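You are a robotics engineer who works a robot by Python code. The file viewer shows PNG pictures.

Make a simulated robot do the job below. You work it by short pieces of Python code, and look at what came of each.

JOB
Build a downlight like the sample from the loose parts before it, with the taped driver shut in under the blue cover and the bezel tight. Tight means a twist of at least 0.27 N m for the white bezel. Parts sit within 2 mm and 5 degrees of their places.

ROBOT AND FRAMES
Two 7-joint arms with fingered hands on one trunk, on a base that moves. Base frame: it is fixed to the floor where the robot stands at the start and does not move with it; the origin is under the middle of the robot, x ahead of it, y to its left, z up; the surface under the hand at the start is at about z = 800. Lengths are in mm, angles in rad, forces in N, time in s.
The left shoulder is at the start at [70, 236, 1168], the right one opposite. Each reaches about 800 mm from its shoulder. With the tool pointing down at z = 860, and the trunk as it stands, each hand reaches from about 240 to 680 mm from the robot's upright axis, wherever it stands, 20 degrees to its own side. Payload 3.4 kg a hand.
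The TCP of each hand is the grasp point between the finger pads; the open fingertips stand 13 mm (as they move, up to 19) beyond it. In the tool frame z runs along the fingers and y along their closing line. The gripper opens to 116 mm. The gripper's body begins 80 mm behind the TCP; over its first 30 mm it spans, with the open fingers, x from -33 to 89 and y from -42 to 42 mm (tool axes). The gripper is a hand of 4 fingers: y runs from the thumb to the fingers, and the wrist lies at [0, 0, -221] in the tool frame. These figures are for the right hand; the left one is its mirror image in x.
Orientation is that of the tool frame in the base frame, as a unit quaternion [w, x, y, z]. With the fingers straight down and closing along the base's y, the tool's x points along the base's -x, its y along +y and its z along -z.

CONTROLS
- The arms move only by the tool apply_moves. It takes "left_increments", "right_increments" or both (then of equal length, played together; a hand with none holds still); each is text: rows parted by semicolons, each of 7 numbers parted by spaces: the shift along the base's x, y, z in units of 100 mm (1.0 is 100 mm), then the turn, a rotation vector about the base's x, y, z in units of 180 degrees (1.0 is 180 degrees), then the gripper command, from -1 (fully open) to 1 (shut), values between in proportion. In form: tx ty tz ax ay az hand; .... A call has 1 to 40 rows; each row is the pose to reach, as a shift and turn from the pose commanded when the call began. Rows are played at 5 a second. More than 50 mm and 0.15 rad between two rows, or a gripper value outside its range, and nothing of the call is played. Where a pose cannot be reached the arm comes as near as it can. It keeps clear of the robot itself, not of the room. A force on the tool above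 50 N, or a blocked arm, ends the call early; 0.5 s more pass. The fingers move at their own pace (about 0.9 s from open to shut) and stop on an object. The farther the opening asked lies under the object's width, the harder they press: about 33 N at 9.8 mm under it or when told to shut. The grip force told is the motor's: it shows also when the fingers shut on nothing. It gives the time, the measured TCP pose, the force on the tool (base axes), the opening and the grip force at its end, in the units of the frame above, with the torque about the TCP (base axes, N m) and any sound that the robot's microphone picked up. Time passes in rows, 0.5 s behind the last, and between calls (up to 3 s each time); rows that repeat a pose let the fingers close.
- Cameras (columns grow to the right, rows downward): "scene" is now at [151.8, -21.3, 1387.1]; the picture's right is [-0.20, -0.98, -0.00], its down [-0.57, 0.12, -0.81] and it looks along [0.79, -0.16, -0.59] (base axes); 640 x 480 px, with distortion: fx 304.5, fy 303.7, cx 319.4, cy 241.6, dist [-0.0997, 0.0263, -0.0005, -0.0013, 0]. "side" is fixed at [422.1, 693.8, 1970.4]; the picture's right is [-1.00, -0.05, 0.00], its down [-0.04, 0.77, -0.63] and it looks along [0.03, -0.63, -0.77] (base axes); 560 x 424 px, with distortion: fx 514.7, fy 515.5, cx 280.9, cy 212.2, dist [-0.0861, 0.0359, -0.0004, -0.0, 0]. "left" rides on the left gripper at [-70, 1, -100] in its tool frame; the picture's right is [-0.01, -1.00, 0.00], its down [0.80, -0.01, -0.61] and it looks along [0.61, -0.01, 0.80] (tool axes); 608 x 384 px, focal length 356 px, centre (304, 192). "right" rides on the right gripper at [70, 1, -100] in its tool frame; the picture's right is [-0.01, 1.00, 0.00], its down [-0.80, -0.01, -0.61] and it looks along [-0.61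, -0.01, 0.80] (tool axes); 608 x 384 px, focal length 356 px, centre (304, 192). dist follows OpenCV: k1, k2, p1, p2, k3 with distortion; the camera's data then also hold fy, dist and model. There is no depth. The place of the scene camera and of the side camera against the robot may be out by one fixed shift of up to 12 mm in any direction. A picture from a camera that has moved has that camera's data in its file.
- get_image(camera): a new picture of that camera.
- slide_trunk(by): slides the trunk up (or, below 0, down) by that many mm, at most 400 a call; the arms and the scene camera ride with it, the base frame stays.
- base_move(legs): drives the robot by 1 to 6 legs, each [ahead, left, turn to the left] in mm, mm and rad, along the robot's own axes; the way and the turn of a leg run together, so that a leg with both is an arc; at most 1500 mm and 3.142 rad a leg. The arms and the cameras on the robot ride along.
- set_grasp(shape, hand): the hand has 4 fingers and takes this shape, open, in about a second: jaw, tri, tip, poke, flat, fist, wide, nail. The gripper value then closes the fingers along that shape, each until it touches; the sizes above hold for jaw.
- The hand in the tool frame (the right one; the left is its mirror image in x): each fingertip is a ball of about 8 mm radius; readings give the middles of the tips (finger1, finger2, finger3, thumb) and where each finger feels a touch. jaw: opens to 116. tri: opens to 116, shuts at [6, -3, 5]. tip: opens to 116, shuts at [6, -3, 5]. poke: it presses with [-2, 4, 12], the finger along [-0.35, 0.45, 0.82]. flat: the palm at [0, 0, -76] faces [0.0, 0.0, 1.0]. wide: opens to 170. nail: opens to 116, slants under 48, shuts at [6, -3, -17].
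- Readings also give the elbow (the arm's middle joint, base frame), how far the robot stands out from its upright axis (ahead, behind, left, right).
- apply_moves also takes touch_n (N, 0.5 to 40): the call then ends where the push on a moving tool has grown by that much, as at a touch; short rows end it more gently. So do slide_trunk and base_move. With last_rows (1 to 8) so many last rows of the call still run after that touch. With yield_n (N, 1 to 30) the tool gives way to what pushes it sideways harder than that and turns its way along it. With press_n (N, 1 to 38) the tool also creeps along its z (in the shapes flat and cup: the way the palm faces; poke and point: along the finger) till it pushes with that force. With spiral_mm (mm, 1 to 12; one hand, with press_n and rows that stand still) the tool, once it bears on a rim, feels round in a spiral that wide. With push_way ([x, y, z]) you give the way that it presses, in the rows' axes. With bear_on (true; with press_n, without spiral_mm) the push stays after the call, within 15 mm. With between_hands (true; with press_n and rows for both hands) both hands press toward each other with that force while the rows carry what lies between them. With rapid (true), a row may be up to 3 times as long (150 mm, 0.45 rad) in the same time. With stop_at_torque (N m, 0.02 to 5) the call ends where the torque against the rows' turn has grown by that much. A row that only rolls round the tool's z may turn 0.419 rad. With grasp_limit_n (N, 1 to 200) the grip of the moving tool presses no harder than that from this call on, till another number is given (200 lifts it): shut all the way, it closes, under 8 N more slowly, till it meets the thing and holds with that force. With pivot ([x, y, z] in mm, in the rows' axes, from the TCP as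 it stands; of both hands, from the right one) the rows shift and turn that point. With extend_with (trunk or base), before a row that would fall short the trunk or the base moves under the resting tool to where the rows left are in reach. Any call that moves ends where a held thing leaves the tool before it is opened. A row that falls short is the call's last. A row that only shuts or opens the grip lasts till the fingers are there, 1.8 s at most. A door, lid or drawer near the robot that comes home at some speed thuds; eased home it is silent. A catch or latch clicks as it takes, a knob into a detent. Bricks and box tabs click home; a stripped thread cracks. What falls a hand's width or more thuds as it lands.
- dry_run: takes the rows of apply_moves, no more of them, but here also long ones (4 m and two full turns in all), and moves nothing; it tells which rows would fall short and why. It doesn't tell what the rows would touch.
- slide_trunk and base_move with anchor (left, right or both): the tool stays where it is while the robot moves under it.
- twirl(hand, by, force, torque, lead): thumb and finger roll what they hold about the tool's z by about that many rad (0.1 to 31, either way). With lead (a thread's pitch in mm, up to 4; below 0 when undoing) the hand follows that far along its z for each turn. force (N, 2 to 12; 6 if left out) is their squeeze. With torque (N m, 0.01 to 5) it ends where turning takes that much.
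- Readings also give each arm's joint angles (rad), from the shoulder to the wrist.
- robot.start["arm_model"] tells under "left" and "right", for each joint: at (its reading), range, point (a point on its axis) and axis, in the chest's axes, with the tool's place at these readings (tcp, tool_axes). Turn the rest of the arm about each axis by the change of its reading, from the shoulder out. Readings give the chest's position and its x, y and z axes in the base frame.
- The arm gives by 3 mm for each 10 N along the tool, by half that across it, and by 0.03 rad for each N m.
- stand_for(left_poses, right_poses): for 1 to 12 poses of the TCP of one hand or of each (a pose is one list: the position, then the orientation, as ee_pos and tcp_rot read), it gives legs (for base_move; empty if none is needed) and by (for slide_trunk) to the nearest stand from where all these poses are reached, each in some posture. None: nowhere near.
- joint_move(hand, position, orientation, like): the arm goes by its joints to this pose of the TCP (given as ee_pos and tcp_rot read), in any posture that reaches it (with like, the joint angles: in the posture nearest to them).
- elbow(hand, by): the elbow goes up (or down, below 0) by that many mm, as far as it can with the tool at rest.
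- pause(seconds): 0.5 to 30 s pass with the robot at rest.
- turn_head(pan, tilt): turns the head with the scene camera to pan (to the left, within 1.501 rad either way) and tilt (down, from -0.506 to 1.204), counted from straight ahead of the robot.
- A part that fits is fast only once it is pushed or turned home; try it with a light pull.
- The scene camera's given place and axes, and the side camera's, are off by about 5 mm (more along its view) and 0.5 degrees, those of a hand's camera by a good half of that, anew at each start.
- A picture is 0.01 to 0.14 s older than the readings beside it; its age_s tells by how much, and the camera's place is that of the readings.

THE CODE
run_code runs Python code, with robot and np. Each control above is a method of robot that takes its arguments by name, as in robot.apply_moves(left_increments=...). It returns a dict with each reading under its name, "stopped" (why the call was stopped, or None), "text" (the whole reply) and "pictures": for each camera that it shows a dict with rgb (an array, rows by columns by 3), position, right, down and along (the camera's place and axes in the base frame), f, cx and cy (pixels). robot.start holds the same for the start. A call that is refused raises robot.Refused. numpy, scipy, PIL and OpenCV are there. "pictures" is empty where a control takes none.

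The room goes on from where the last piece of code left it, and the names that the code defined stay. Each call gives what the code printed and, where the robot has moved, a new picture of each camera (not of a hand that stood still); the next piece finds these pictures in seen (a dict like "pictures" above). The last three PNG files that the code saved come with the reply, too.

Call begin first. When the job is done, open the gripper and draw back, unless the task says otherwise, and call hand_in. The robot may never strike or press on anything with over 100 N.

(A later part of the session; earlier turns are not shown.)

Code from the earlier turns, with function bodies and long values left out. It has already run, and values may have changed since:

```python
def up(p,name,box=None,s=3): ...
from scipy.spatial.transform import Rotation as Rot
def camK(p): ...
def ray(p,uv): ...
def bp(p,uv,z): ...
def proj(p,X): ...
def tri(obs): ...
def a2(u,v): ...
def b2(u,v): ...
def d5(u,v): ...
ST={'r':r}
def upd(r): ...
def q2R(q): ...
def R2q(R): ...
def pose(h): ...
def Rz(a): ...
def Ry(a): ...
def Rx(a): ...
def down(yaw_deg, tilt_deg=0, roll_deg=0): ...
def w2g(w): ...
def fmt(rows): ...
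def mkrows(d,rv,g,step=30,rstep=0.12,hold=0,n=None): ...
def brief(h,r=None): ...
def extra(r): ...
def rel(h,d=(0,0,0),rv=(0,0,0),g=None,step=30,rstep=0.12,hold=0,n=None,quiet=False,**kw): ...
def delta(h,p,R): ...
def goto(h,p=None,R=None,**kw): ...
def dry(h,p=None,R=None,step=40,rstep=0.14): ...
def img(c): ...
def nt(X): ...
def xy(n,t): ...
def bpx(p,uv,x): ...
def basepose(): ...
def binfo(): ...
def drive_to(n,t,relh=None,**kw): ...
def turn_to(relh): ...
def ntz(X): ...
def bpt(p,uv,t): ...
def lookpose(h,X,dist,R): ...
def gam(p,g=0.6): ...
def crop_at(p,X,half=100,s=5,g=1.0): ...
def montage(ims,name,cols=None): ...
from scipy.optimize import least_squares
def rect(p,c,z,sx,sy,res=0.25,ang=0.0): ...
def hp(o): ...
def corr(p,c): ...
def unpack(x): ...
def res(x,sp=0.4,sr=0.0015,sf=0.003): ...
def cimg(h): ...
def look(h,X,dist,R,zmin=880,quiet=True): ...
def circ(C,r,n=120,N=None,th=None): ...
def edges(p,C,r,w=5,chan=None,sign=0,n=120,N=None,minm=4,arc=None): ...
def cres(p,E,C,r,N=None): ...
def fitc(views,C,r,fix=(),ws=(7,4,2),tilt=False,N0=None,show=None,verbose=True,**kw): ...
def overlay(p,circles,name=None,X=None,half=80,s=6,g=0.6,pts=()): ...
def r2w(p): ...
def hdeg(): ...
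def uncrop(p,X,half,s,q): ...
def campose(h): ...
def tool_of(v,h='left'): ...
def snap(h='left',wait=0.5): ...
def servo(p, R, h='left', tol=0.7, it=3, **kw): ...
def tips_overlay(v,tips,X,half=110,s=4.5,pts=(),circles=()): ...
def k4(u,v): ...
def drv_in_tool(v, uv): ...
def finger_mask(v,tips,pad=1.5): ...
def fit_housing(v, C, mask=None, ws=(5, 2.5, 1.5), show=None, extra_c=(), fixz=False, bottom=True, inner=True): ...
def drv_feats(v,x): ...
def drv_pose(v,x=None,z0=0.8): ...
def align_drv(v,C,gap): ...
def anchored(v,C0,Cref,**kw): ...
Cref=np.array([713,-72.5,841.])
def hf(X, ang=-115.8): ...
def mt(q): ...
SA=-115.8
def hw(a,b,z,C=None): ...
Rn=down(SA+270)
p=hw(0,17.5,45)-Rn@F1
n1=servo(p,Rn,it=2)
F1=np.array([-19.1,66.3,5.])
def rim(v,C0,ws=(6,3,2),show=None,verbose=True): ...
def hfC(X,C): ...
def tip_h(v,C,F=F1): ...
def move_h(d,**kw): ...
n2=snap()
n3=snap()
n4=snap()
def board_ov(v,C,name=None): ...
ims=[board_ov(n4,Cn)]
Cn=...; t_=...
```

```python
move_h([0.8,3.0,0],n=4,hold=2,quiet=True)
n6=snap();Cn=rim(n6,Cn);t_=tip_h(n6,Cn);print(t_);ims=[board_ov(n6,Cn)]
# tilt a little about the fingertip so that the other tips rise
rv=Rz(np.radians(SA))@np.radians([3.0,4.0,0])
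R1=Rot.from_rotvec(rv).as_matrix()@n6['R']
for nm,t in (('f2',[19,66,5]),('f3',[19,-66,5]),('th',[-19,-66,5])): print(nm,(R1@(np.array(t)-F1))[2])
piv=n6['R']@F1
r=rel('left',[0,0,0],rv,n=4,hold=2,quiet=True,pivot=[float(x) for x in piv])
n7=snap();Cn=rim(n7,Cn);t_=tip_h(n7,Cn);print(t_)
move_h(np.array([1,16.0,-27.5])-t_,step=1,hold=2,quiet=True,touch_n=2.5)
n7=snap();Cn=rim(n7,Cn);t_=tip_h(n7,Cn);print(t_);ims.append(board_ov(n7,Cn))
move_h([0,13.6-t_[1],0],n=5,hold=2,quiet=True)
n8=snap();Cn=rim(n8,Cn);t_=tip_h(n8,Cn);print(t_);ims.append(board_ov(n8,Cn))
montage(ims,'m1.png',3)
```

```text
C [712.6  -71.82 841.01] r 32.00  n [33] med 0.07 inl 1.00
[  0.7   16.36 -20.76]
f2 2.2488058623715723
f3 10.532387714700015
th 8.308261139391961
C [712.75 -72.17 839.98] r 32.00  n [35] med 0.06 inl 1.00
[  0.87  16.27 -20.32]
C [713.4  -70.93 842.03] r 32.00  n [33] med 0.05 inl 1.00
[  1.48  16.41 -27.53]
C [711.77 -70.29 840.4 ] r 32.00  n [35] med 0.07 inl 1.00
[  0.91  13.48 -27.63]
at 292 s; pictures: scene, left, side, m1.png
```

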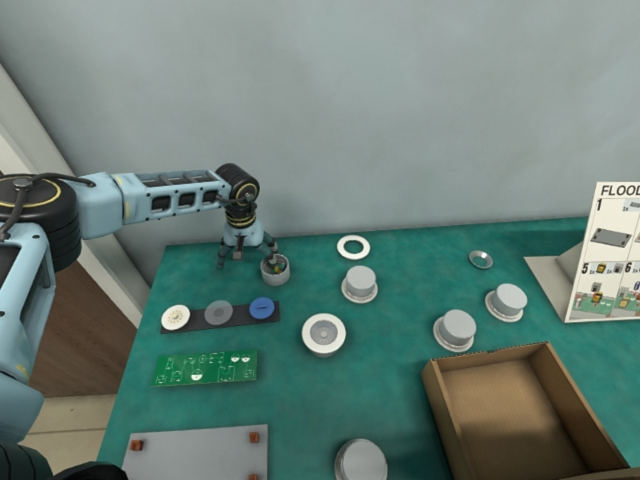

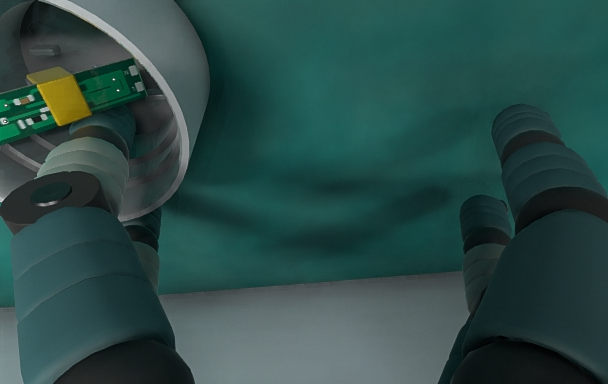

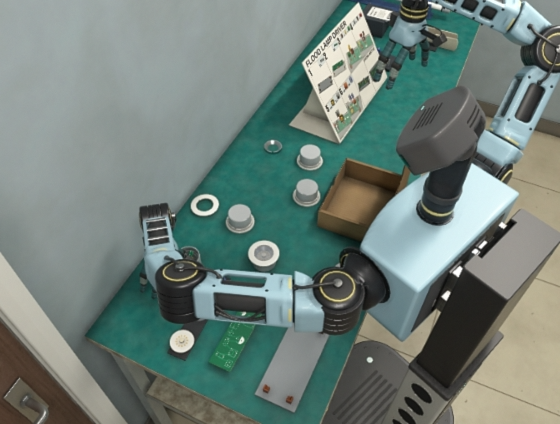

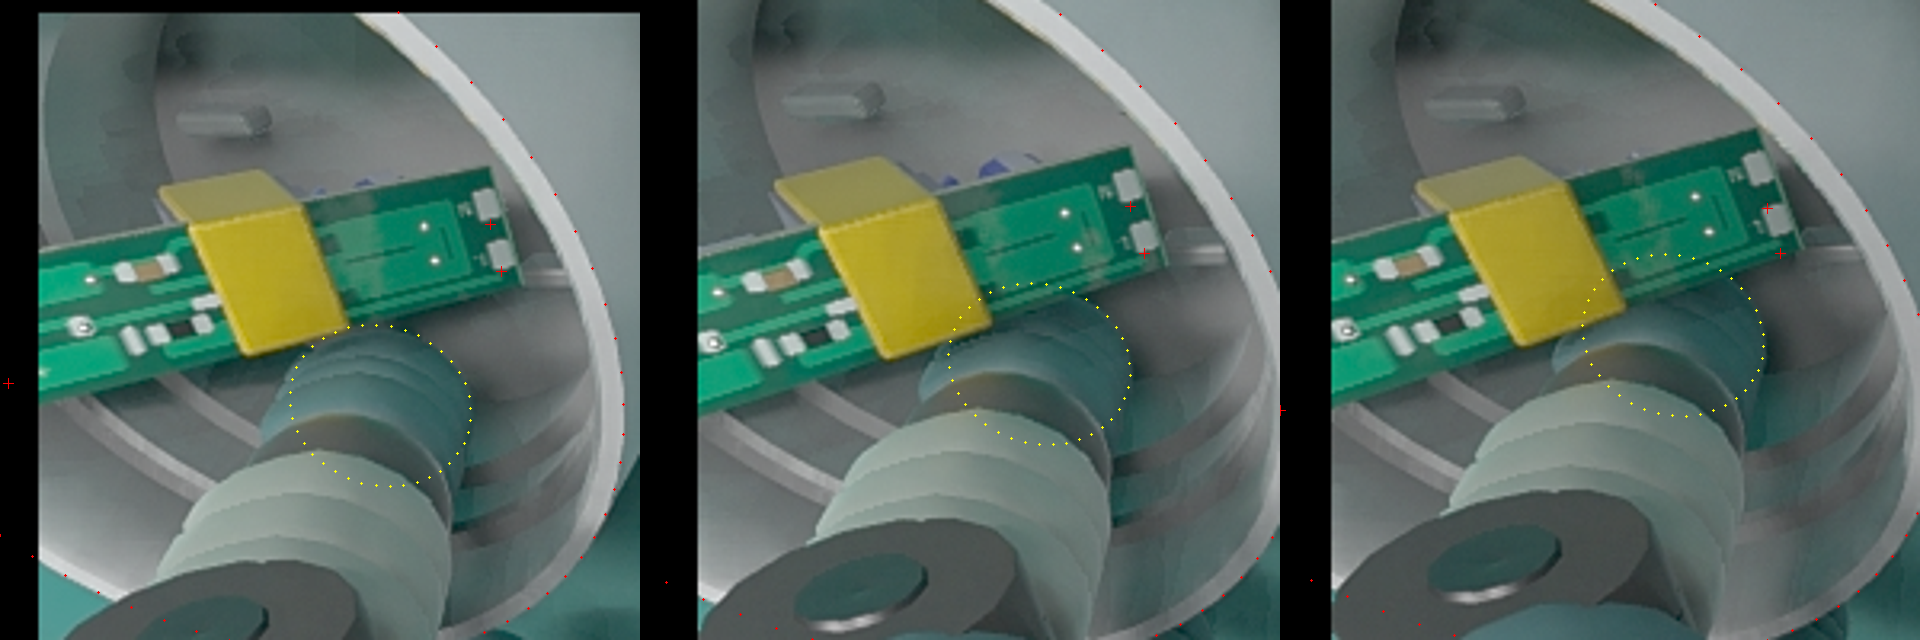

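```python
move_h([0.3,2.8,0],n=4,hold=2,quiet=True)
n9=snap();Cn=rim(n9,Cn);t_=tip_h(n9,Cn);print(t_);ims=[board_ov(n9,Cn)]
move_h([0,0.8,0],n=1,quiet=True)
move_h([0,0,50],step=5,quiet=True)
rel('left',[0,0,20],quiet=True)
Xc=Cref-[0,0,20]
m1=look('left',Xc,195,down(SA+270,-5),zmin=880)
m2=look('left',Xc,195,down(SA+180,-25),zmin=880)
montage(ims+[crop_at(v,Xc,65,4.9,0.55) for v in (m1,m2) if v is not None],'m1.png',3)
```

```text
C [712.03 -71.06 839.42] r 32.00  n [33] med 0.08 inl 1.00
[  0.85  16.31 -27.53]
at 303 s; pictures: scene, left, side, m1.png
```

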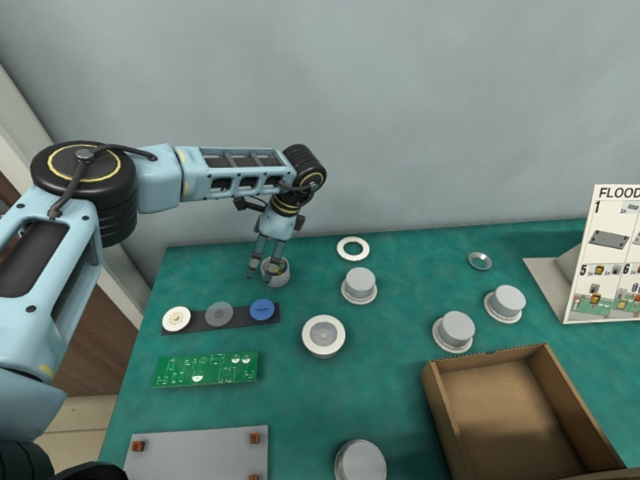

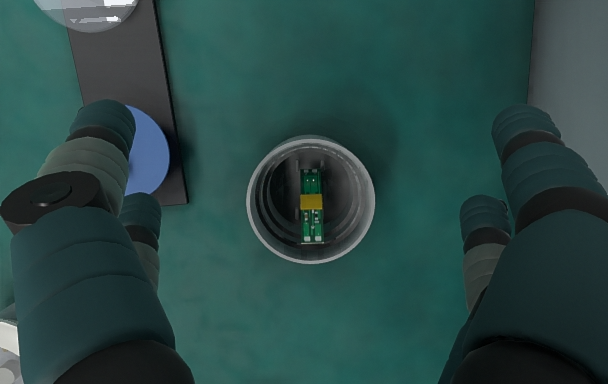

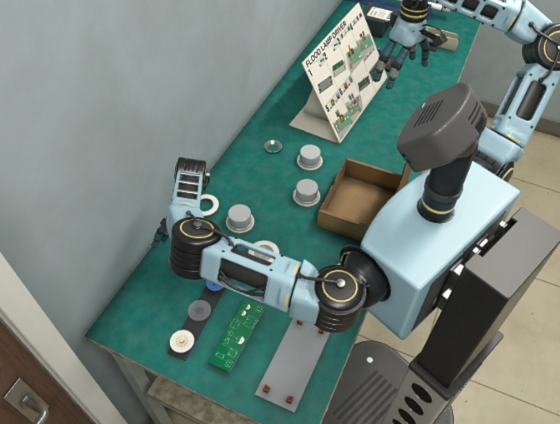

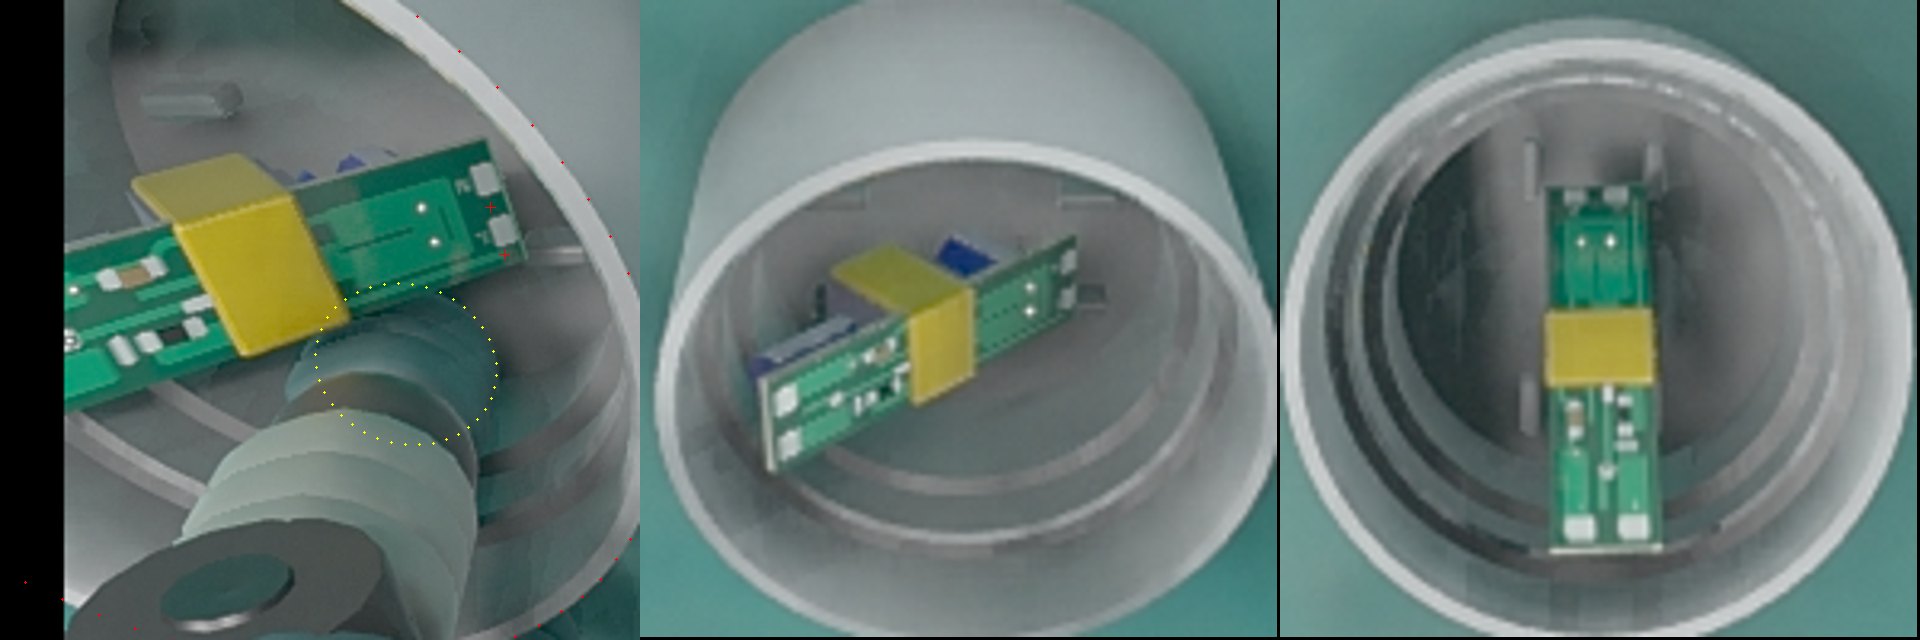

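```python
rel('left',[0,0,25],quiet=True)
Rn=down(SA+270)
p=hw(22.5,0.8,30)-Rn@F1
goto('left',p+[0,0,25],Rn,quiet=True)
n1=servo(p-[0,0,12],Rn,it=2,step=8)
Cn=rim(n1,Cref);t_=tip_h(n1,Cn);print(t_)
def side_ov(v,C): return tips_overlay(v,[F1],hw(3,0,-15,C),half=100,s=3.2,circles=[(C,32)])
def touches(r): return [l for l in r['text'].split('\n') if 'touch' in l or 'sound' in l or 'heard' in l]
r=move_h(np.array([22.5,0.8,9])-t_,step=2,hold=2,quiet=True,touch_n=2.5)
n2=snap();Cn=rim(n2,Cn);t_=tip_h(n2,Cn);print(t_,touches(ST['r']));ims=[side_ov(n2,Cn)]
for i in range(2):
    r=move_h([-0.7,0,-2.2],n=4,hold=2,quiet=True,touch_n=4)
    n2=snap();Cn=rim(n2,Cn);t_=tip_h(n2,Cn);print(t_,ST['r']['left_mean force'],touches(ST['r']));ims.append(side_ov(n2,Cn))
montage(ims,'m1.png',3)
```

```text
C [712.7  -71.24 841.62] r 32.00  n [88] med 0.07 inl 1.00
[23.22  2.95 18.36]
C [712.79 -70.84 839.88] r 32.00  n [102] med 0.07 inl 0.99
[23.12 -0.66  8.64] []
C [711.53 -71.53 839.61] r 32.00  n [102] med 0.08 inl 0.98
[21.89 -0.58  7.56] [-0.11, -0.04, -0.25] []
C [712.82 -71.59 841.22] r 32.00  n [101] med 0.07 inl 0.97
[21.27 -0.46  4.98] [-0.05, 0.39, -0.5] []
at 317 s; pictures: scene, left, side, m1.png
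```

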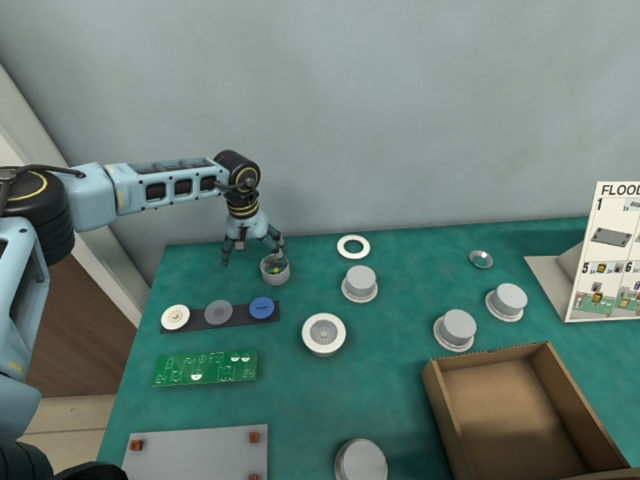

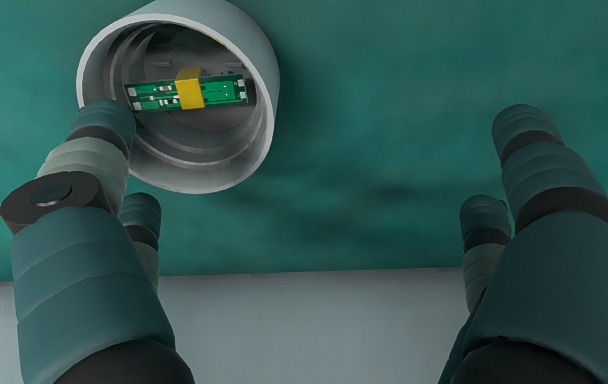

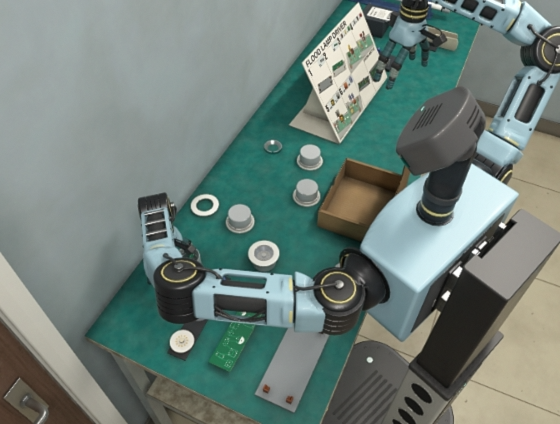

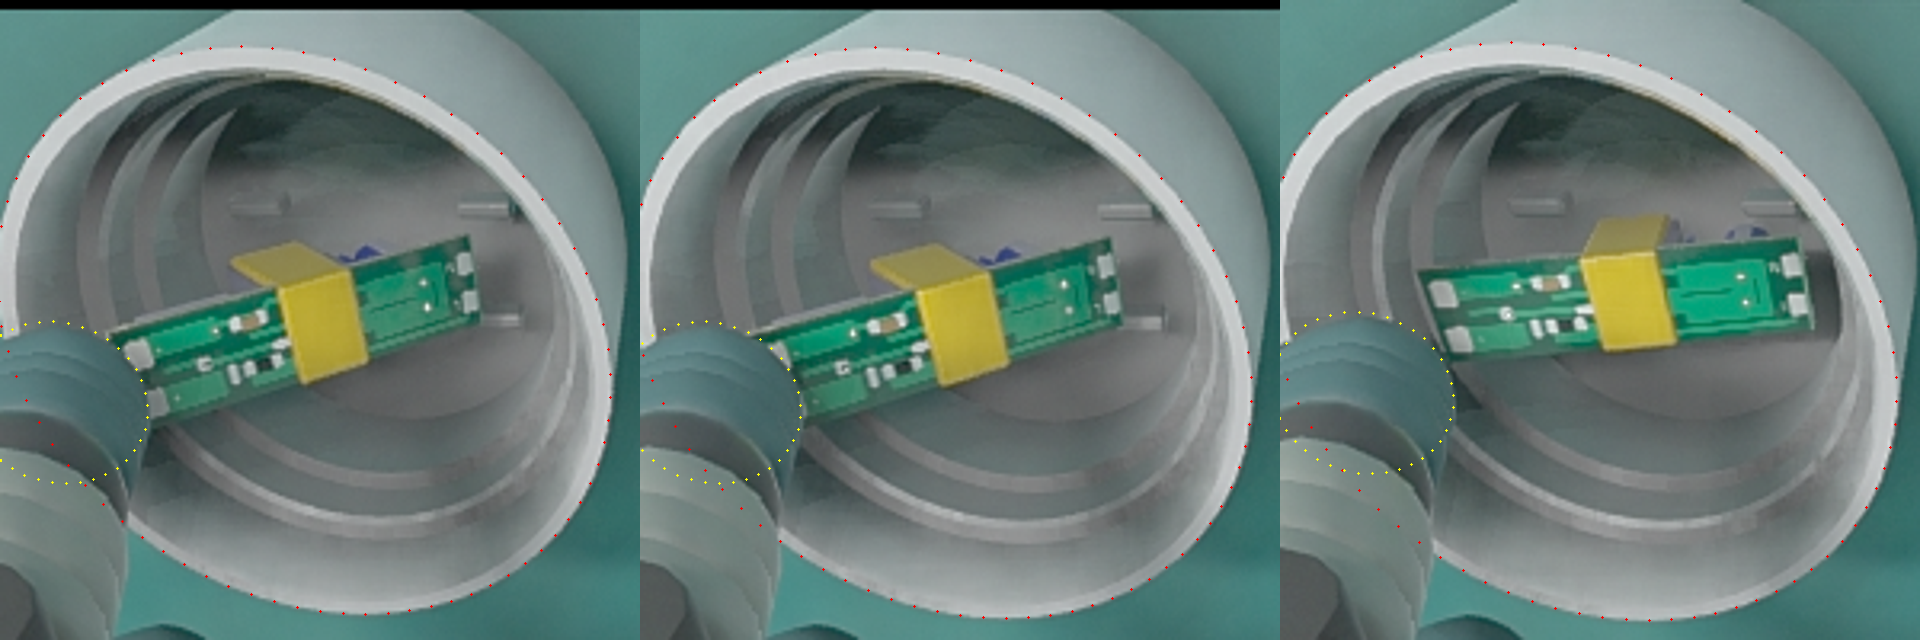

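```python
# driver model: x toward the big pads, y left, z up from the board's top
DMOD=np.array([[20.0,2.88,0],[20.0,-2.88,0],[-20.4,2.3,0],[-20.4,-2.3,0],[3.4,5.85,1.0],[3.4,-5.85,1.0],[-5.4,5.85,1.0],[-5.4,-5.85,1.0]])
def drv_h(obs,x0):
    # obs: list of (view, rim middle, 8 pixels)
    def f(x):
        P_=(Rot.from_rotvec(x[3:]).as_matrix()@DMOD.T).T+x[:3]
        return np.concatenate([(proj(v,np.array([hw(*q,C) for q in P_]))-uv).ravel() for v,C,uv in obs])
    s=least_squares(f,x0);print('driver in housing',s.x[:3],'roll,pitch,yaw',np.degrees(s.x[3:]),'res',np.abs(s.fun).max());return s.x
def un(v,X,half,s,q,off=(0,0)): return np.array([uncrop(v,X,half,s,(a-off[0],b-off[1])) for a,b in q])
uv=un(n2,hw(3,0,-15,Cn),100,3.2,[(1459,339),(1443,294),(1799,304),(1792,265),(1604,351),(1582,258),(1676,344),(1660,251)],(1280,0))
xd=drv_h([(n2,Cn,uv)],np.array([0,0,-20,0,-0.3,0.]))
```

```text
driver in housing [  2.36   0.24 -21.85] roll,pitch,yaw [ -0.02 -10.02   2.16] res 0.877149058897146
at 317 s; pictures: none, as the robot has not moved
```

```python
move_h(np.array([17.5,0.8,3])-t_,step=2,hold=1,quiet=True)
move_h([0,0,-11],step=1.5,hold=2,quiet=True,touch_n=2.5)
n2=snap();Cn=rim(n2,Cn);t_=tip_h(n2,Cn);print(t_,ST['r']['left_mean force'],touches(ST['r']));ims=[side_ov(n2,Cn)]
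r=move_h(np.array([16.5,0.8,-11.7])-t_,n=5,hold=2,quiet=True,touch_n=3)
n2=snap();Cn=rim(n2,Cn);t_=tip_h(n2,Cn);print(t_,ST['r']['left_mean force'],touches(ST['r']));ims.append(side_ov(n2,Cn))
r=move_h([-2.2,0,-0.8],n=5,hold=2,quiet=True,touch_n=4)
n2=snap();Cn=rim(n2,Cn);t_=tip_h(n2,Cn);print(t_,ST['r']['left_mean force'],touches(ST['r']));ims.append(side_ov(n2,Cn))
montage(ims,'m1.png',3)
```

```text
C [712.07 -71.69 841.27] r 32.00  n [90] med 0.07 inl 0.99
[17.76  1.11 -8.72] [-0.43, -0.27, -0.24] []
C [711.1  -71.41 840.58] r 32.00  n [89] med 0.10 inl 0.99
[ 16.28   0.54 -11.66] [-0.39, 0.27, -0.1] []
C [712.12 -71.28 840.73] r 32.00  n [89] med 0.09 inl 0.98
[ 14.31   0.59 -12.37] [0.11, 0.06, 0.3] []
at 325 s; pictures: scene, left, side, m1.png
```

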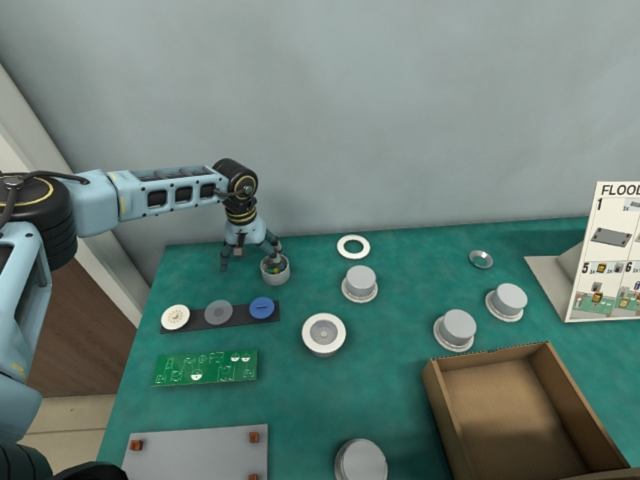

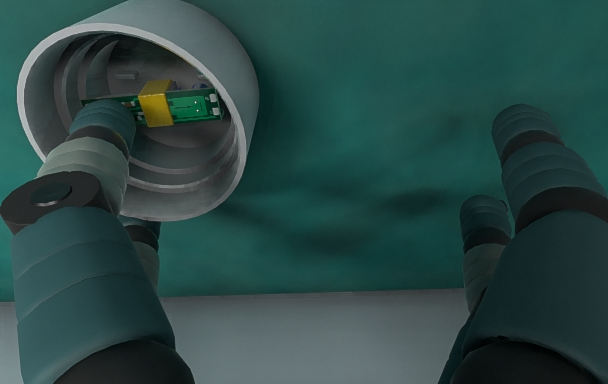

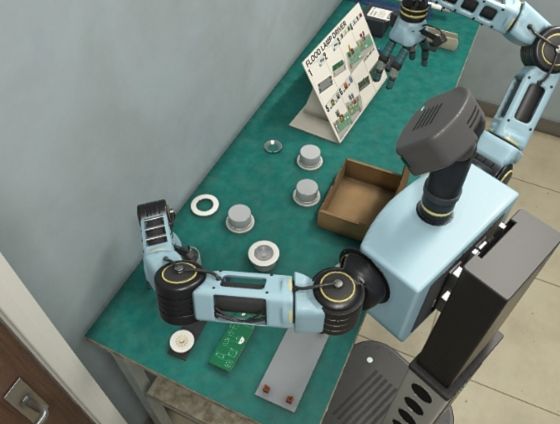

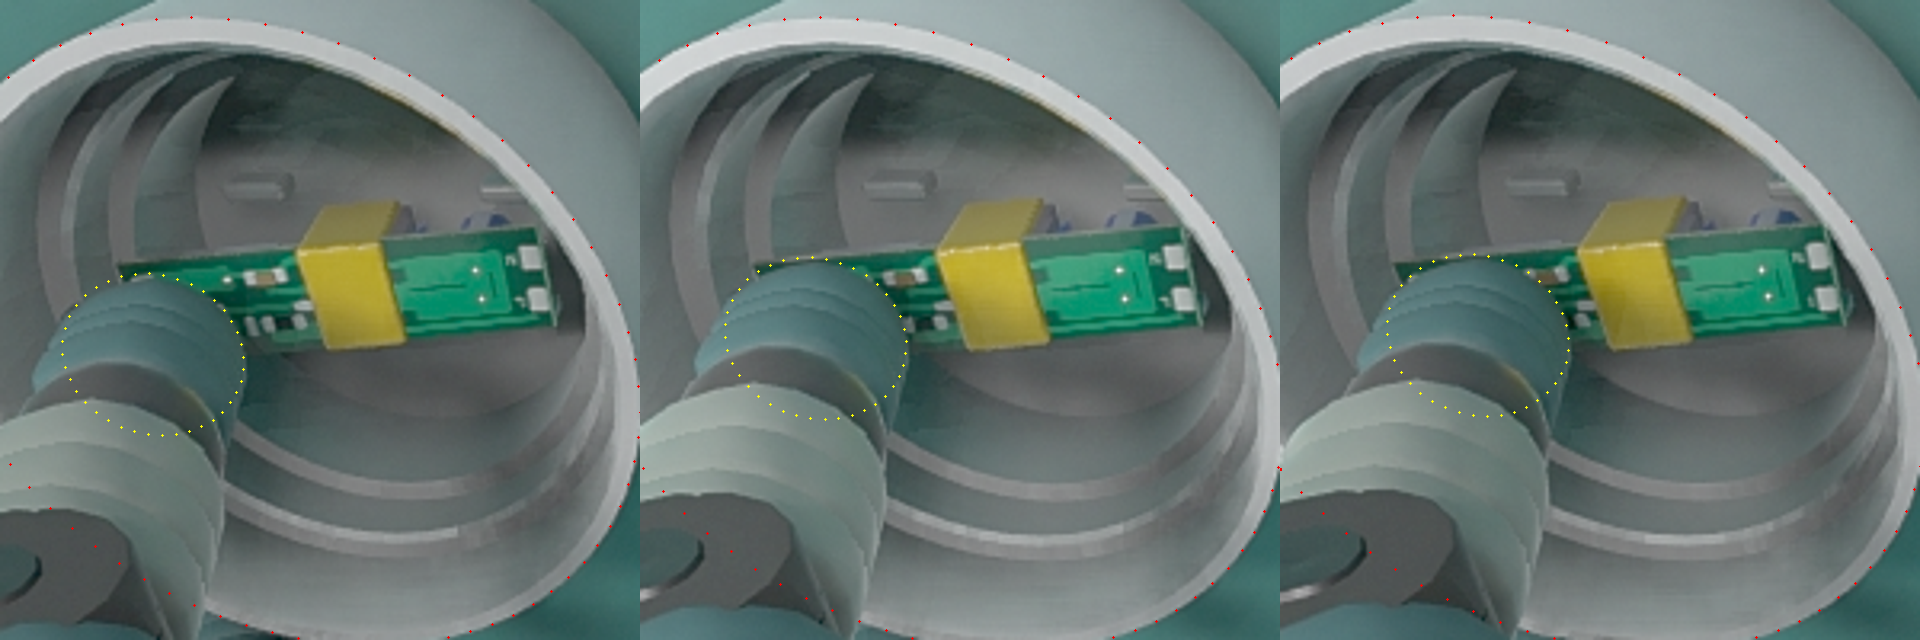

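```python
move_h([-3,0,45],step=6,quiet=True)
rel('left',[0,0,20],quiet=True)
Xc=Cref-[0,0,22]
m1=look('left',Xc,195,down(SA+270,-10),zmin=880)
m2=look('left',Xc,190,down(SA+180,-32),zmin=880)
m3=look('left',Xc,195,down(SA+90,-15),zmin=880)
montage([crop_at(v,Xc,55,5.8,0.55) for v in (m1,m2,m3)],'m1.png',3)
Cs=[rim(v,Cref) for v in (m1,m2,m3)]
```

```text
Traceback (most recent call last):
  File "code55", line 9, in <module>
    Cs=[rim(v,Cref) for v in (m1,m2,m3)]
        ~~~^^^^^^^^
  File "code48", line 4, in rim
    M=finger_mask(v,ST['r']['left_fingertips'])
  File "code40", line 11, in finger_mask
    W=v['p']+v['R']@(A_+(B_-A_)*s_);dd=W-v['position'];D=np.linalg.norm(dd);rr=r0+(r1-r0)*s_+pad
      ~^^^^^
KeyError: 'p'
at 337 s; pictures: scene, left, side, m1.png
```

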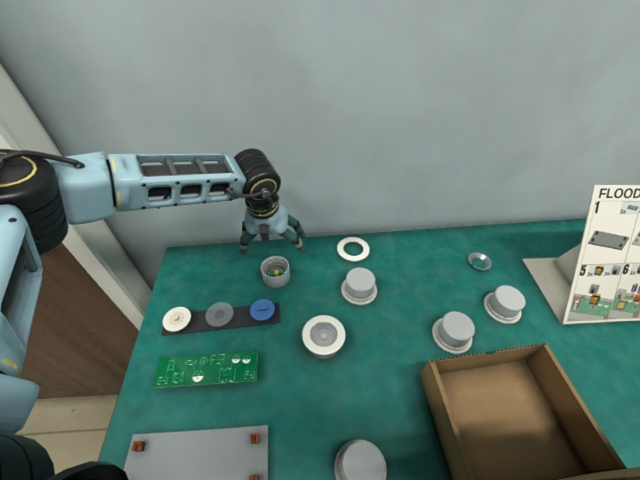

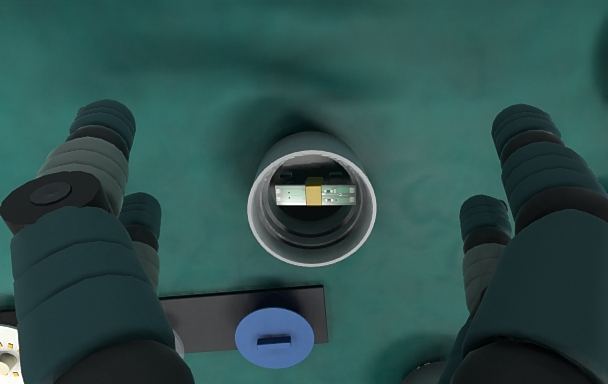

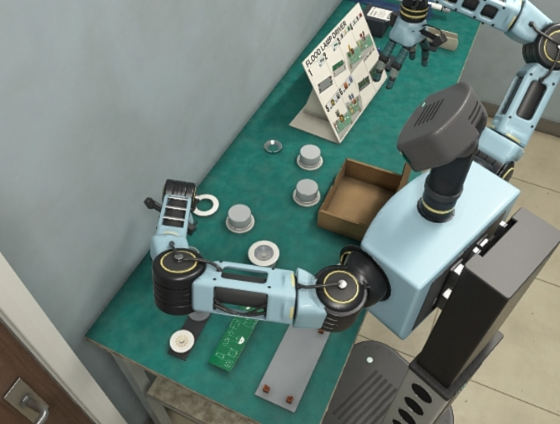

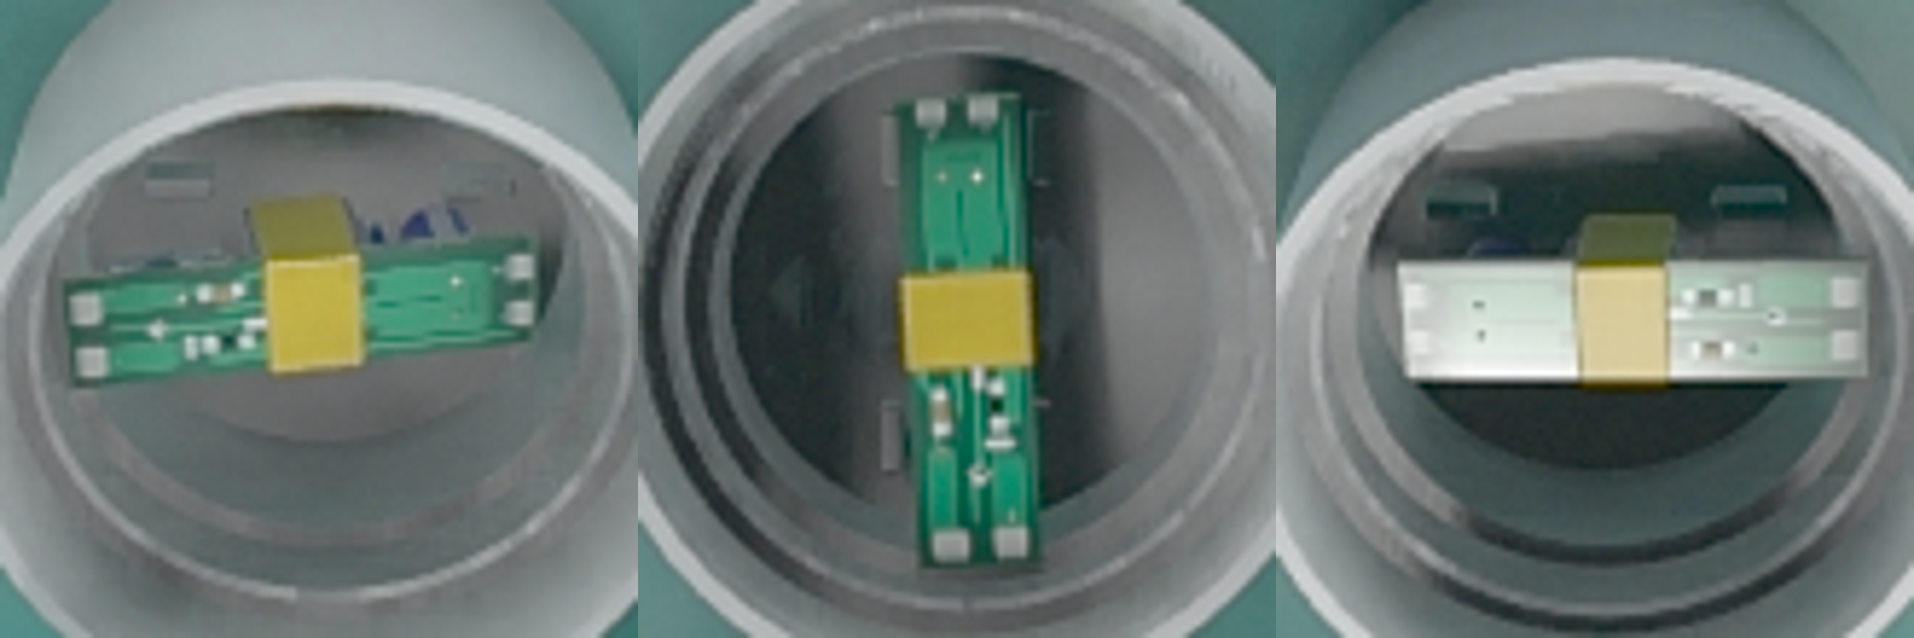

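```python
_look=look
def look(h,*a,**k):
    v=_look(h,*a,**k)
    if v is not None: v['p'],v['R']=tool_of(v,h)
    return v
for v in (m1,m2,m3): v['p'],v['R']=tool_of(v)
Cs=[rim(v,Cref) for v in (m1,m2,m3)]
U=[un(m1,Xc,55,5.8,[(91,361),(86,309),(519,311),(519,267),(272,372),(267,261),(363,367),(361,256)]),
   un(m2,Xc,55,5.8,[(1011,542),(951,544),(982,110),(931,112),(1035,366),(904,371),(1031,271),(900,277)],(638,0)),
   un(m3,Xc,55,5.8,[(1843,293),(1843,346),(1421,295),(1423,343),(1667,265),(1669,388),(1577,265),(1580,388)],(1276,0))]
xd=drv_h(list(zip((m1,m2,m3),Cs,U)),np.array([0,0,-20,0,-0.1,0.]))
# ledges
for z0,r0 in ((-14,27.2),(-24,24.7)):
    pass
cs=lambda C:[(C+[0,0,-14.5],30),(C+[0,0,-14.5],27.3),(C+[0,0,-23.5],27.3),(C+[0,0,-23.5],24.7),(C+[0,0,-38],24.7)]
montage([overlay(v,cs(C),X=Xc,half=65,s=7,g=0.55) for v,C in ((m1,Cs[0]),(m2,Cs[1]))],'m1.png',2)
```

```text
C [712.   -71.17 840.64] r 32.00  n [120] med 0.07 inl 0.97
C [714.24 -71.38 840.39] r 32.00  n [120] med 0.04 inl 1.00
C [712.83 -73.24 840.41] r 32.00  n [120] med 0.05 inl 1.00
driver in housing [  2.47   0.12 -21.48] roll,pitch,yaw [-2.18 -6.83  3.32] res 1.0484938938758717
at 337 s; pictures: m1.png
```

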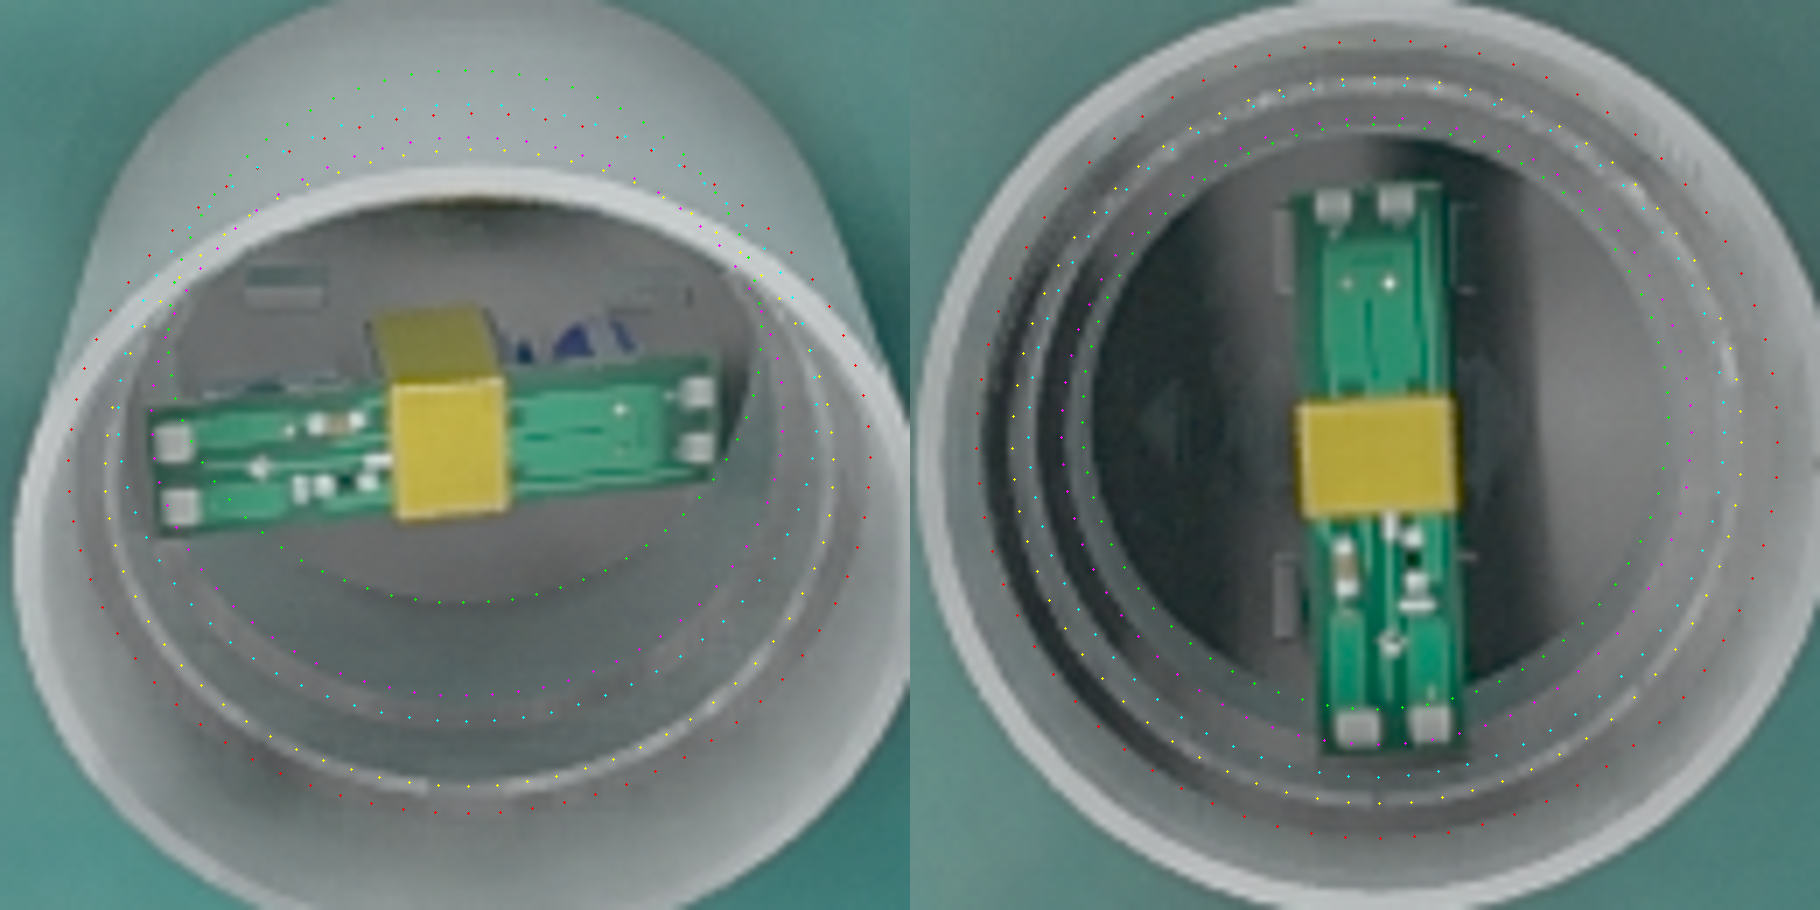

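```python
rel('left',[0,0,25],quiet=True)
p=hw(14,1,20)-Rn@F1
goto('left',p+[0,0,35],Rn,quiet=True)
n1=servo(p,Rn,it=1,step=8)
Cn=rim(n1,Cref);t_=tip_h(n1,Cn);print(t_)
move_h(np.array([14,1.2,-5])-t_,step=3,hold=2,quiet=True,touch_n=2.5)
n2=snap();Cn=rim(n2,Cn);t_=tip_h(n2,Cn);print(t_)
r=move_h(np.array([14,1.2,-14.5])-t_,step=0.7,hold=2,quiet=True,touch_n=2)
n2=snap();Cn=rim(n2,Cn);t_=tip_h(n2,Cn);print(t_,ST['r']['left_mean force'],touches(ST['r']));ims=[side_ov(n2,Cn)]
r=move_h([-1.5,-1.3,-0.7],n=5,hold=2,quiet=True)
n2=snap();Cn=rim(n2,Cn);t_=tip_h(n2,Cn);print(t_,ST['r']['left_mean force'],touches(ST['r']));ims.append(side_ov(n2,Cn))
montage(ims,'m1.png',3)
```

```text
C [713.41 -71.13 840.76] r 32.00  n [88] med 0.05 inl 1.00
[15.19  1.82 20.43]
C [713.02 -72.29 841.5 ] r 32.00  n [90] med 0.08 inl 0.97
[13.27  0.95 -6.28]
C [713.04 -72.15 840.93] r 32.00  n [90] med 0.07 inl 0.99
[ 14.16   1.61 -13.52] [0.24, -0.19, 0.64] ['left_touch: [[-18.5, 66.5, 12.1], -, -, -]']
C [710.98 -71.34 839.97] r 32.00  n [84] med 0.07 inl 0.99
[ 12.58   0.73 -14.49] [0.01, 0.06, 0.66] ['left_touch: [[-18.5, 66.6, 10.6], -, -, -]']
at 355 s; pictures: scene, left, side, m1.png
```

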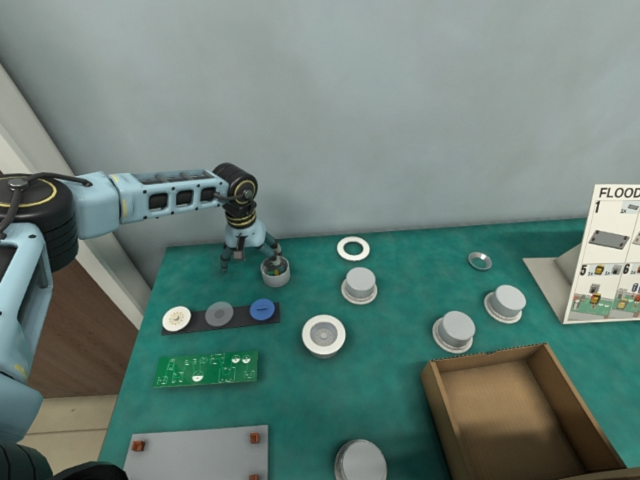

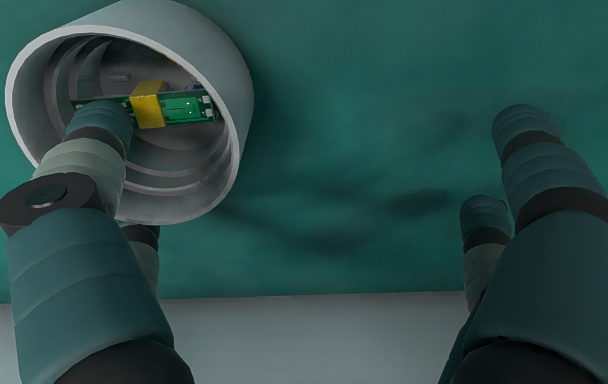

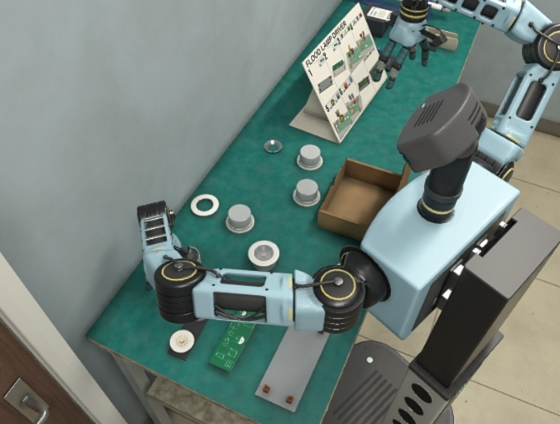

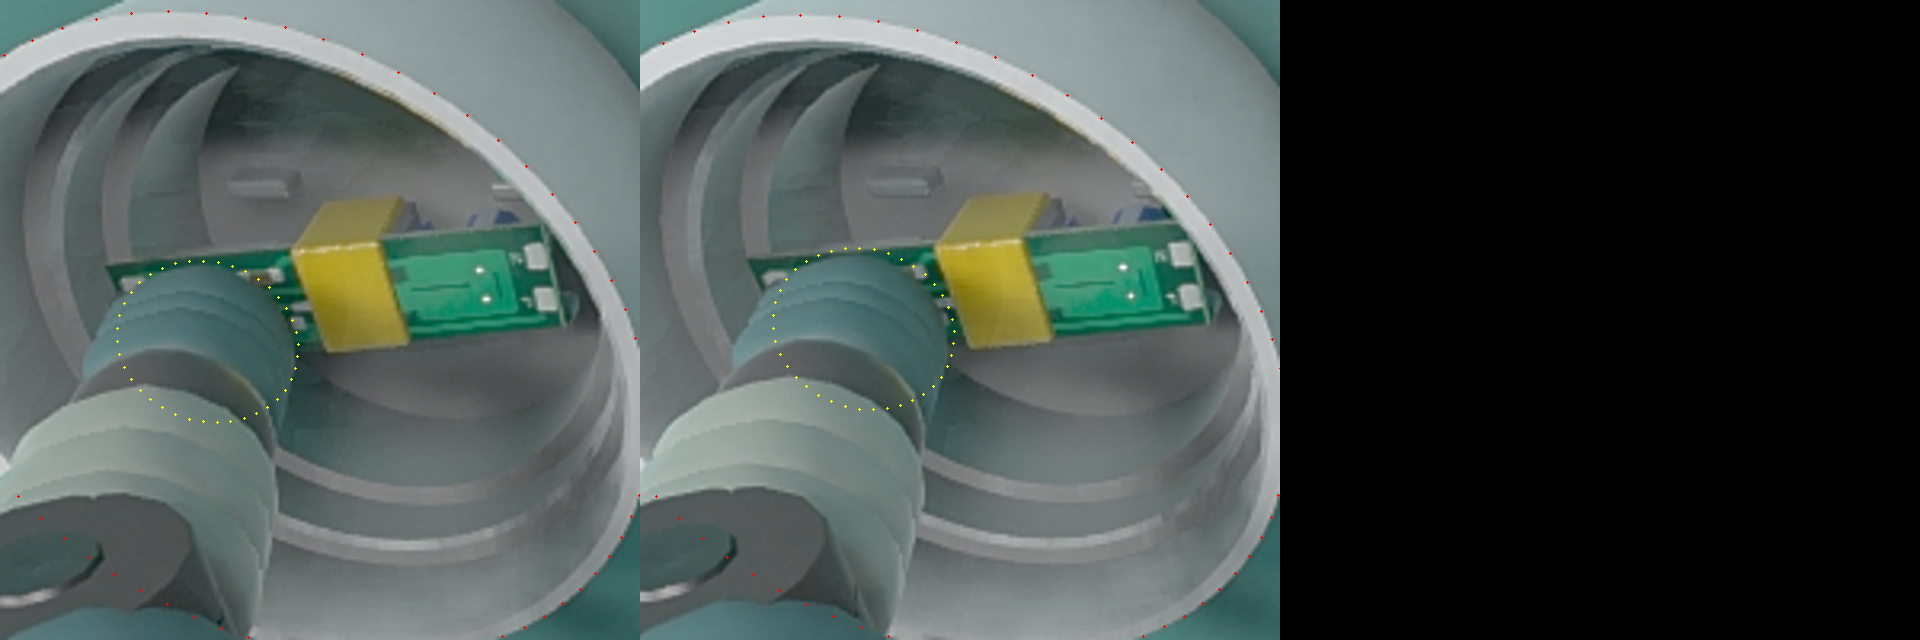

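```python
ims=[]
for i in range(2):
    r=move_h([-1.2,-1.2,-0.4],n=5,hold=2,quiet=True)
    n2=snap();Cn=rim(n2,Cn);t_=tip_h(n2,Cn);print(t_,ST['r']['left_mean force'],touches(ST['r']));ims.append(side_ov(n2,Cn))
    if not touches(ST['r']): break
montage(ims,'m1.png',3)
```

```text
C [711.91 -71.26 841.51] r 32.00  n [81] med 0.06 inl 1.00
[ 12.02   0.13 -14.67] [1.31, -1.2, 1.67] ['left_touch: [[-18.5, 67.4, 10.9], [11.9, 62.2, -5.3], -, -]']
C [713.43 -71.84 835.8 ] r 32.00  n [41] med 0.44 inl 0.66
[10.74 -3.63 -9.59] [1.21, -1.37, 1.77] ['left_touch: [[-19.1, 67.4, 11.0], [12.3, 61.5, -5.1], -, -]']
at 359 s; pictures: scene, left, side, m1.png
```

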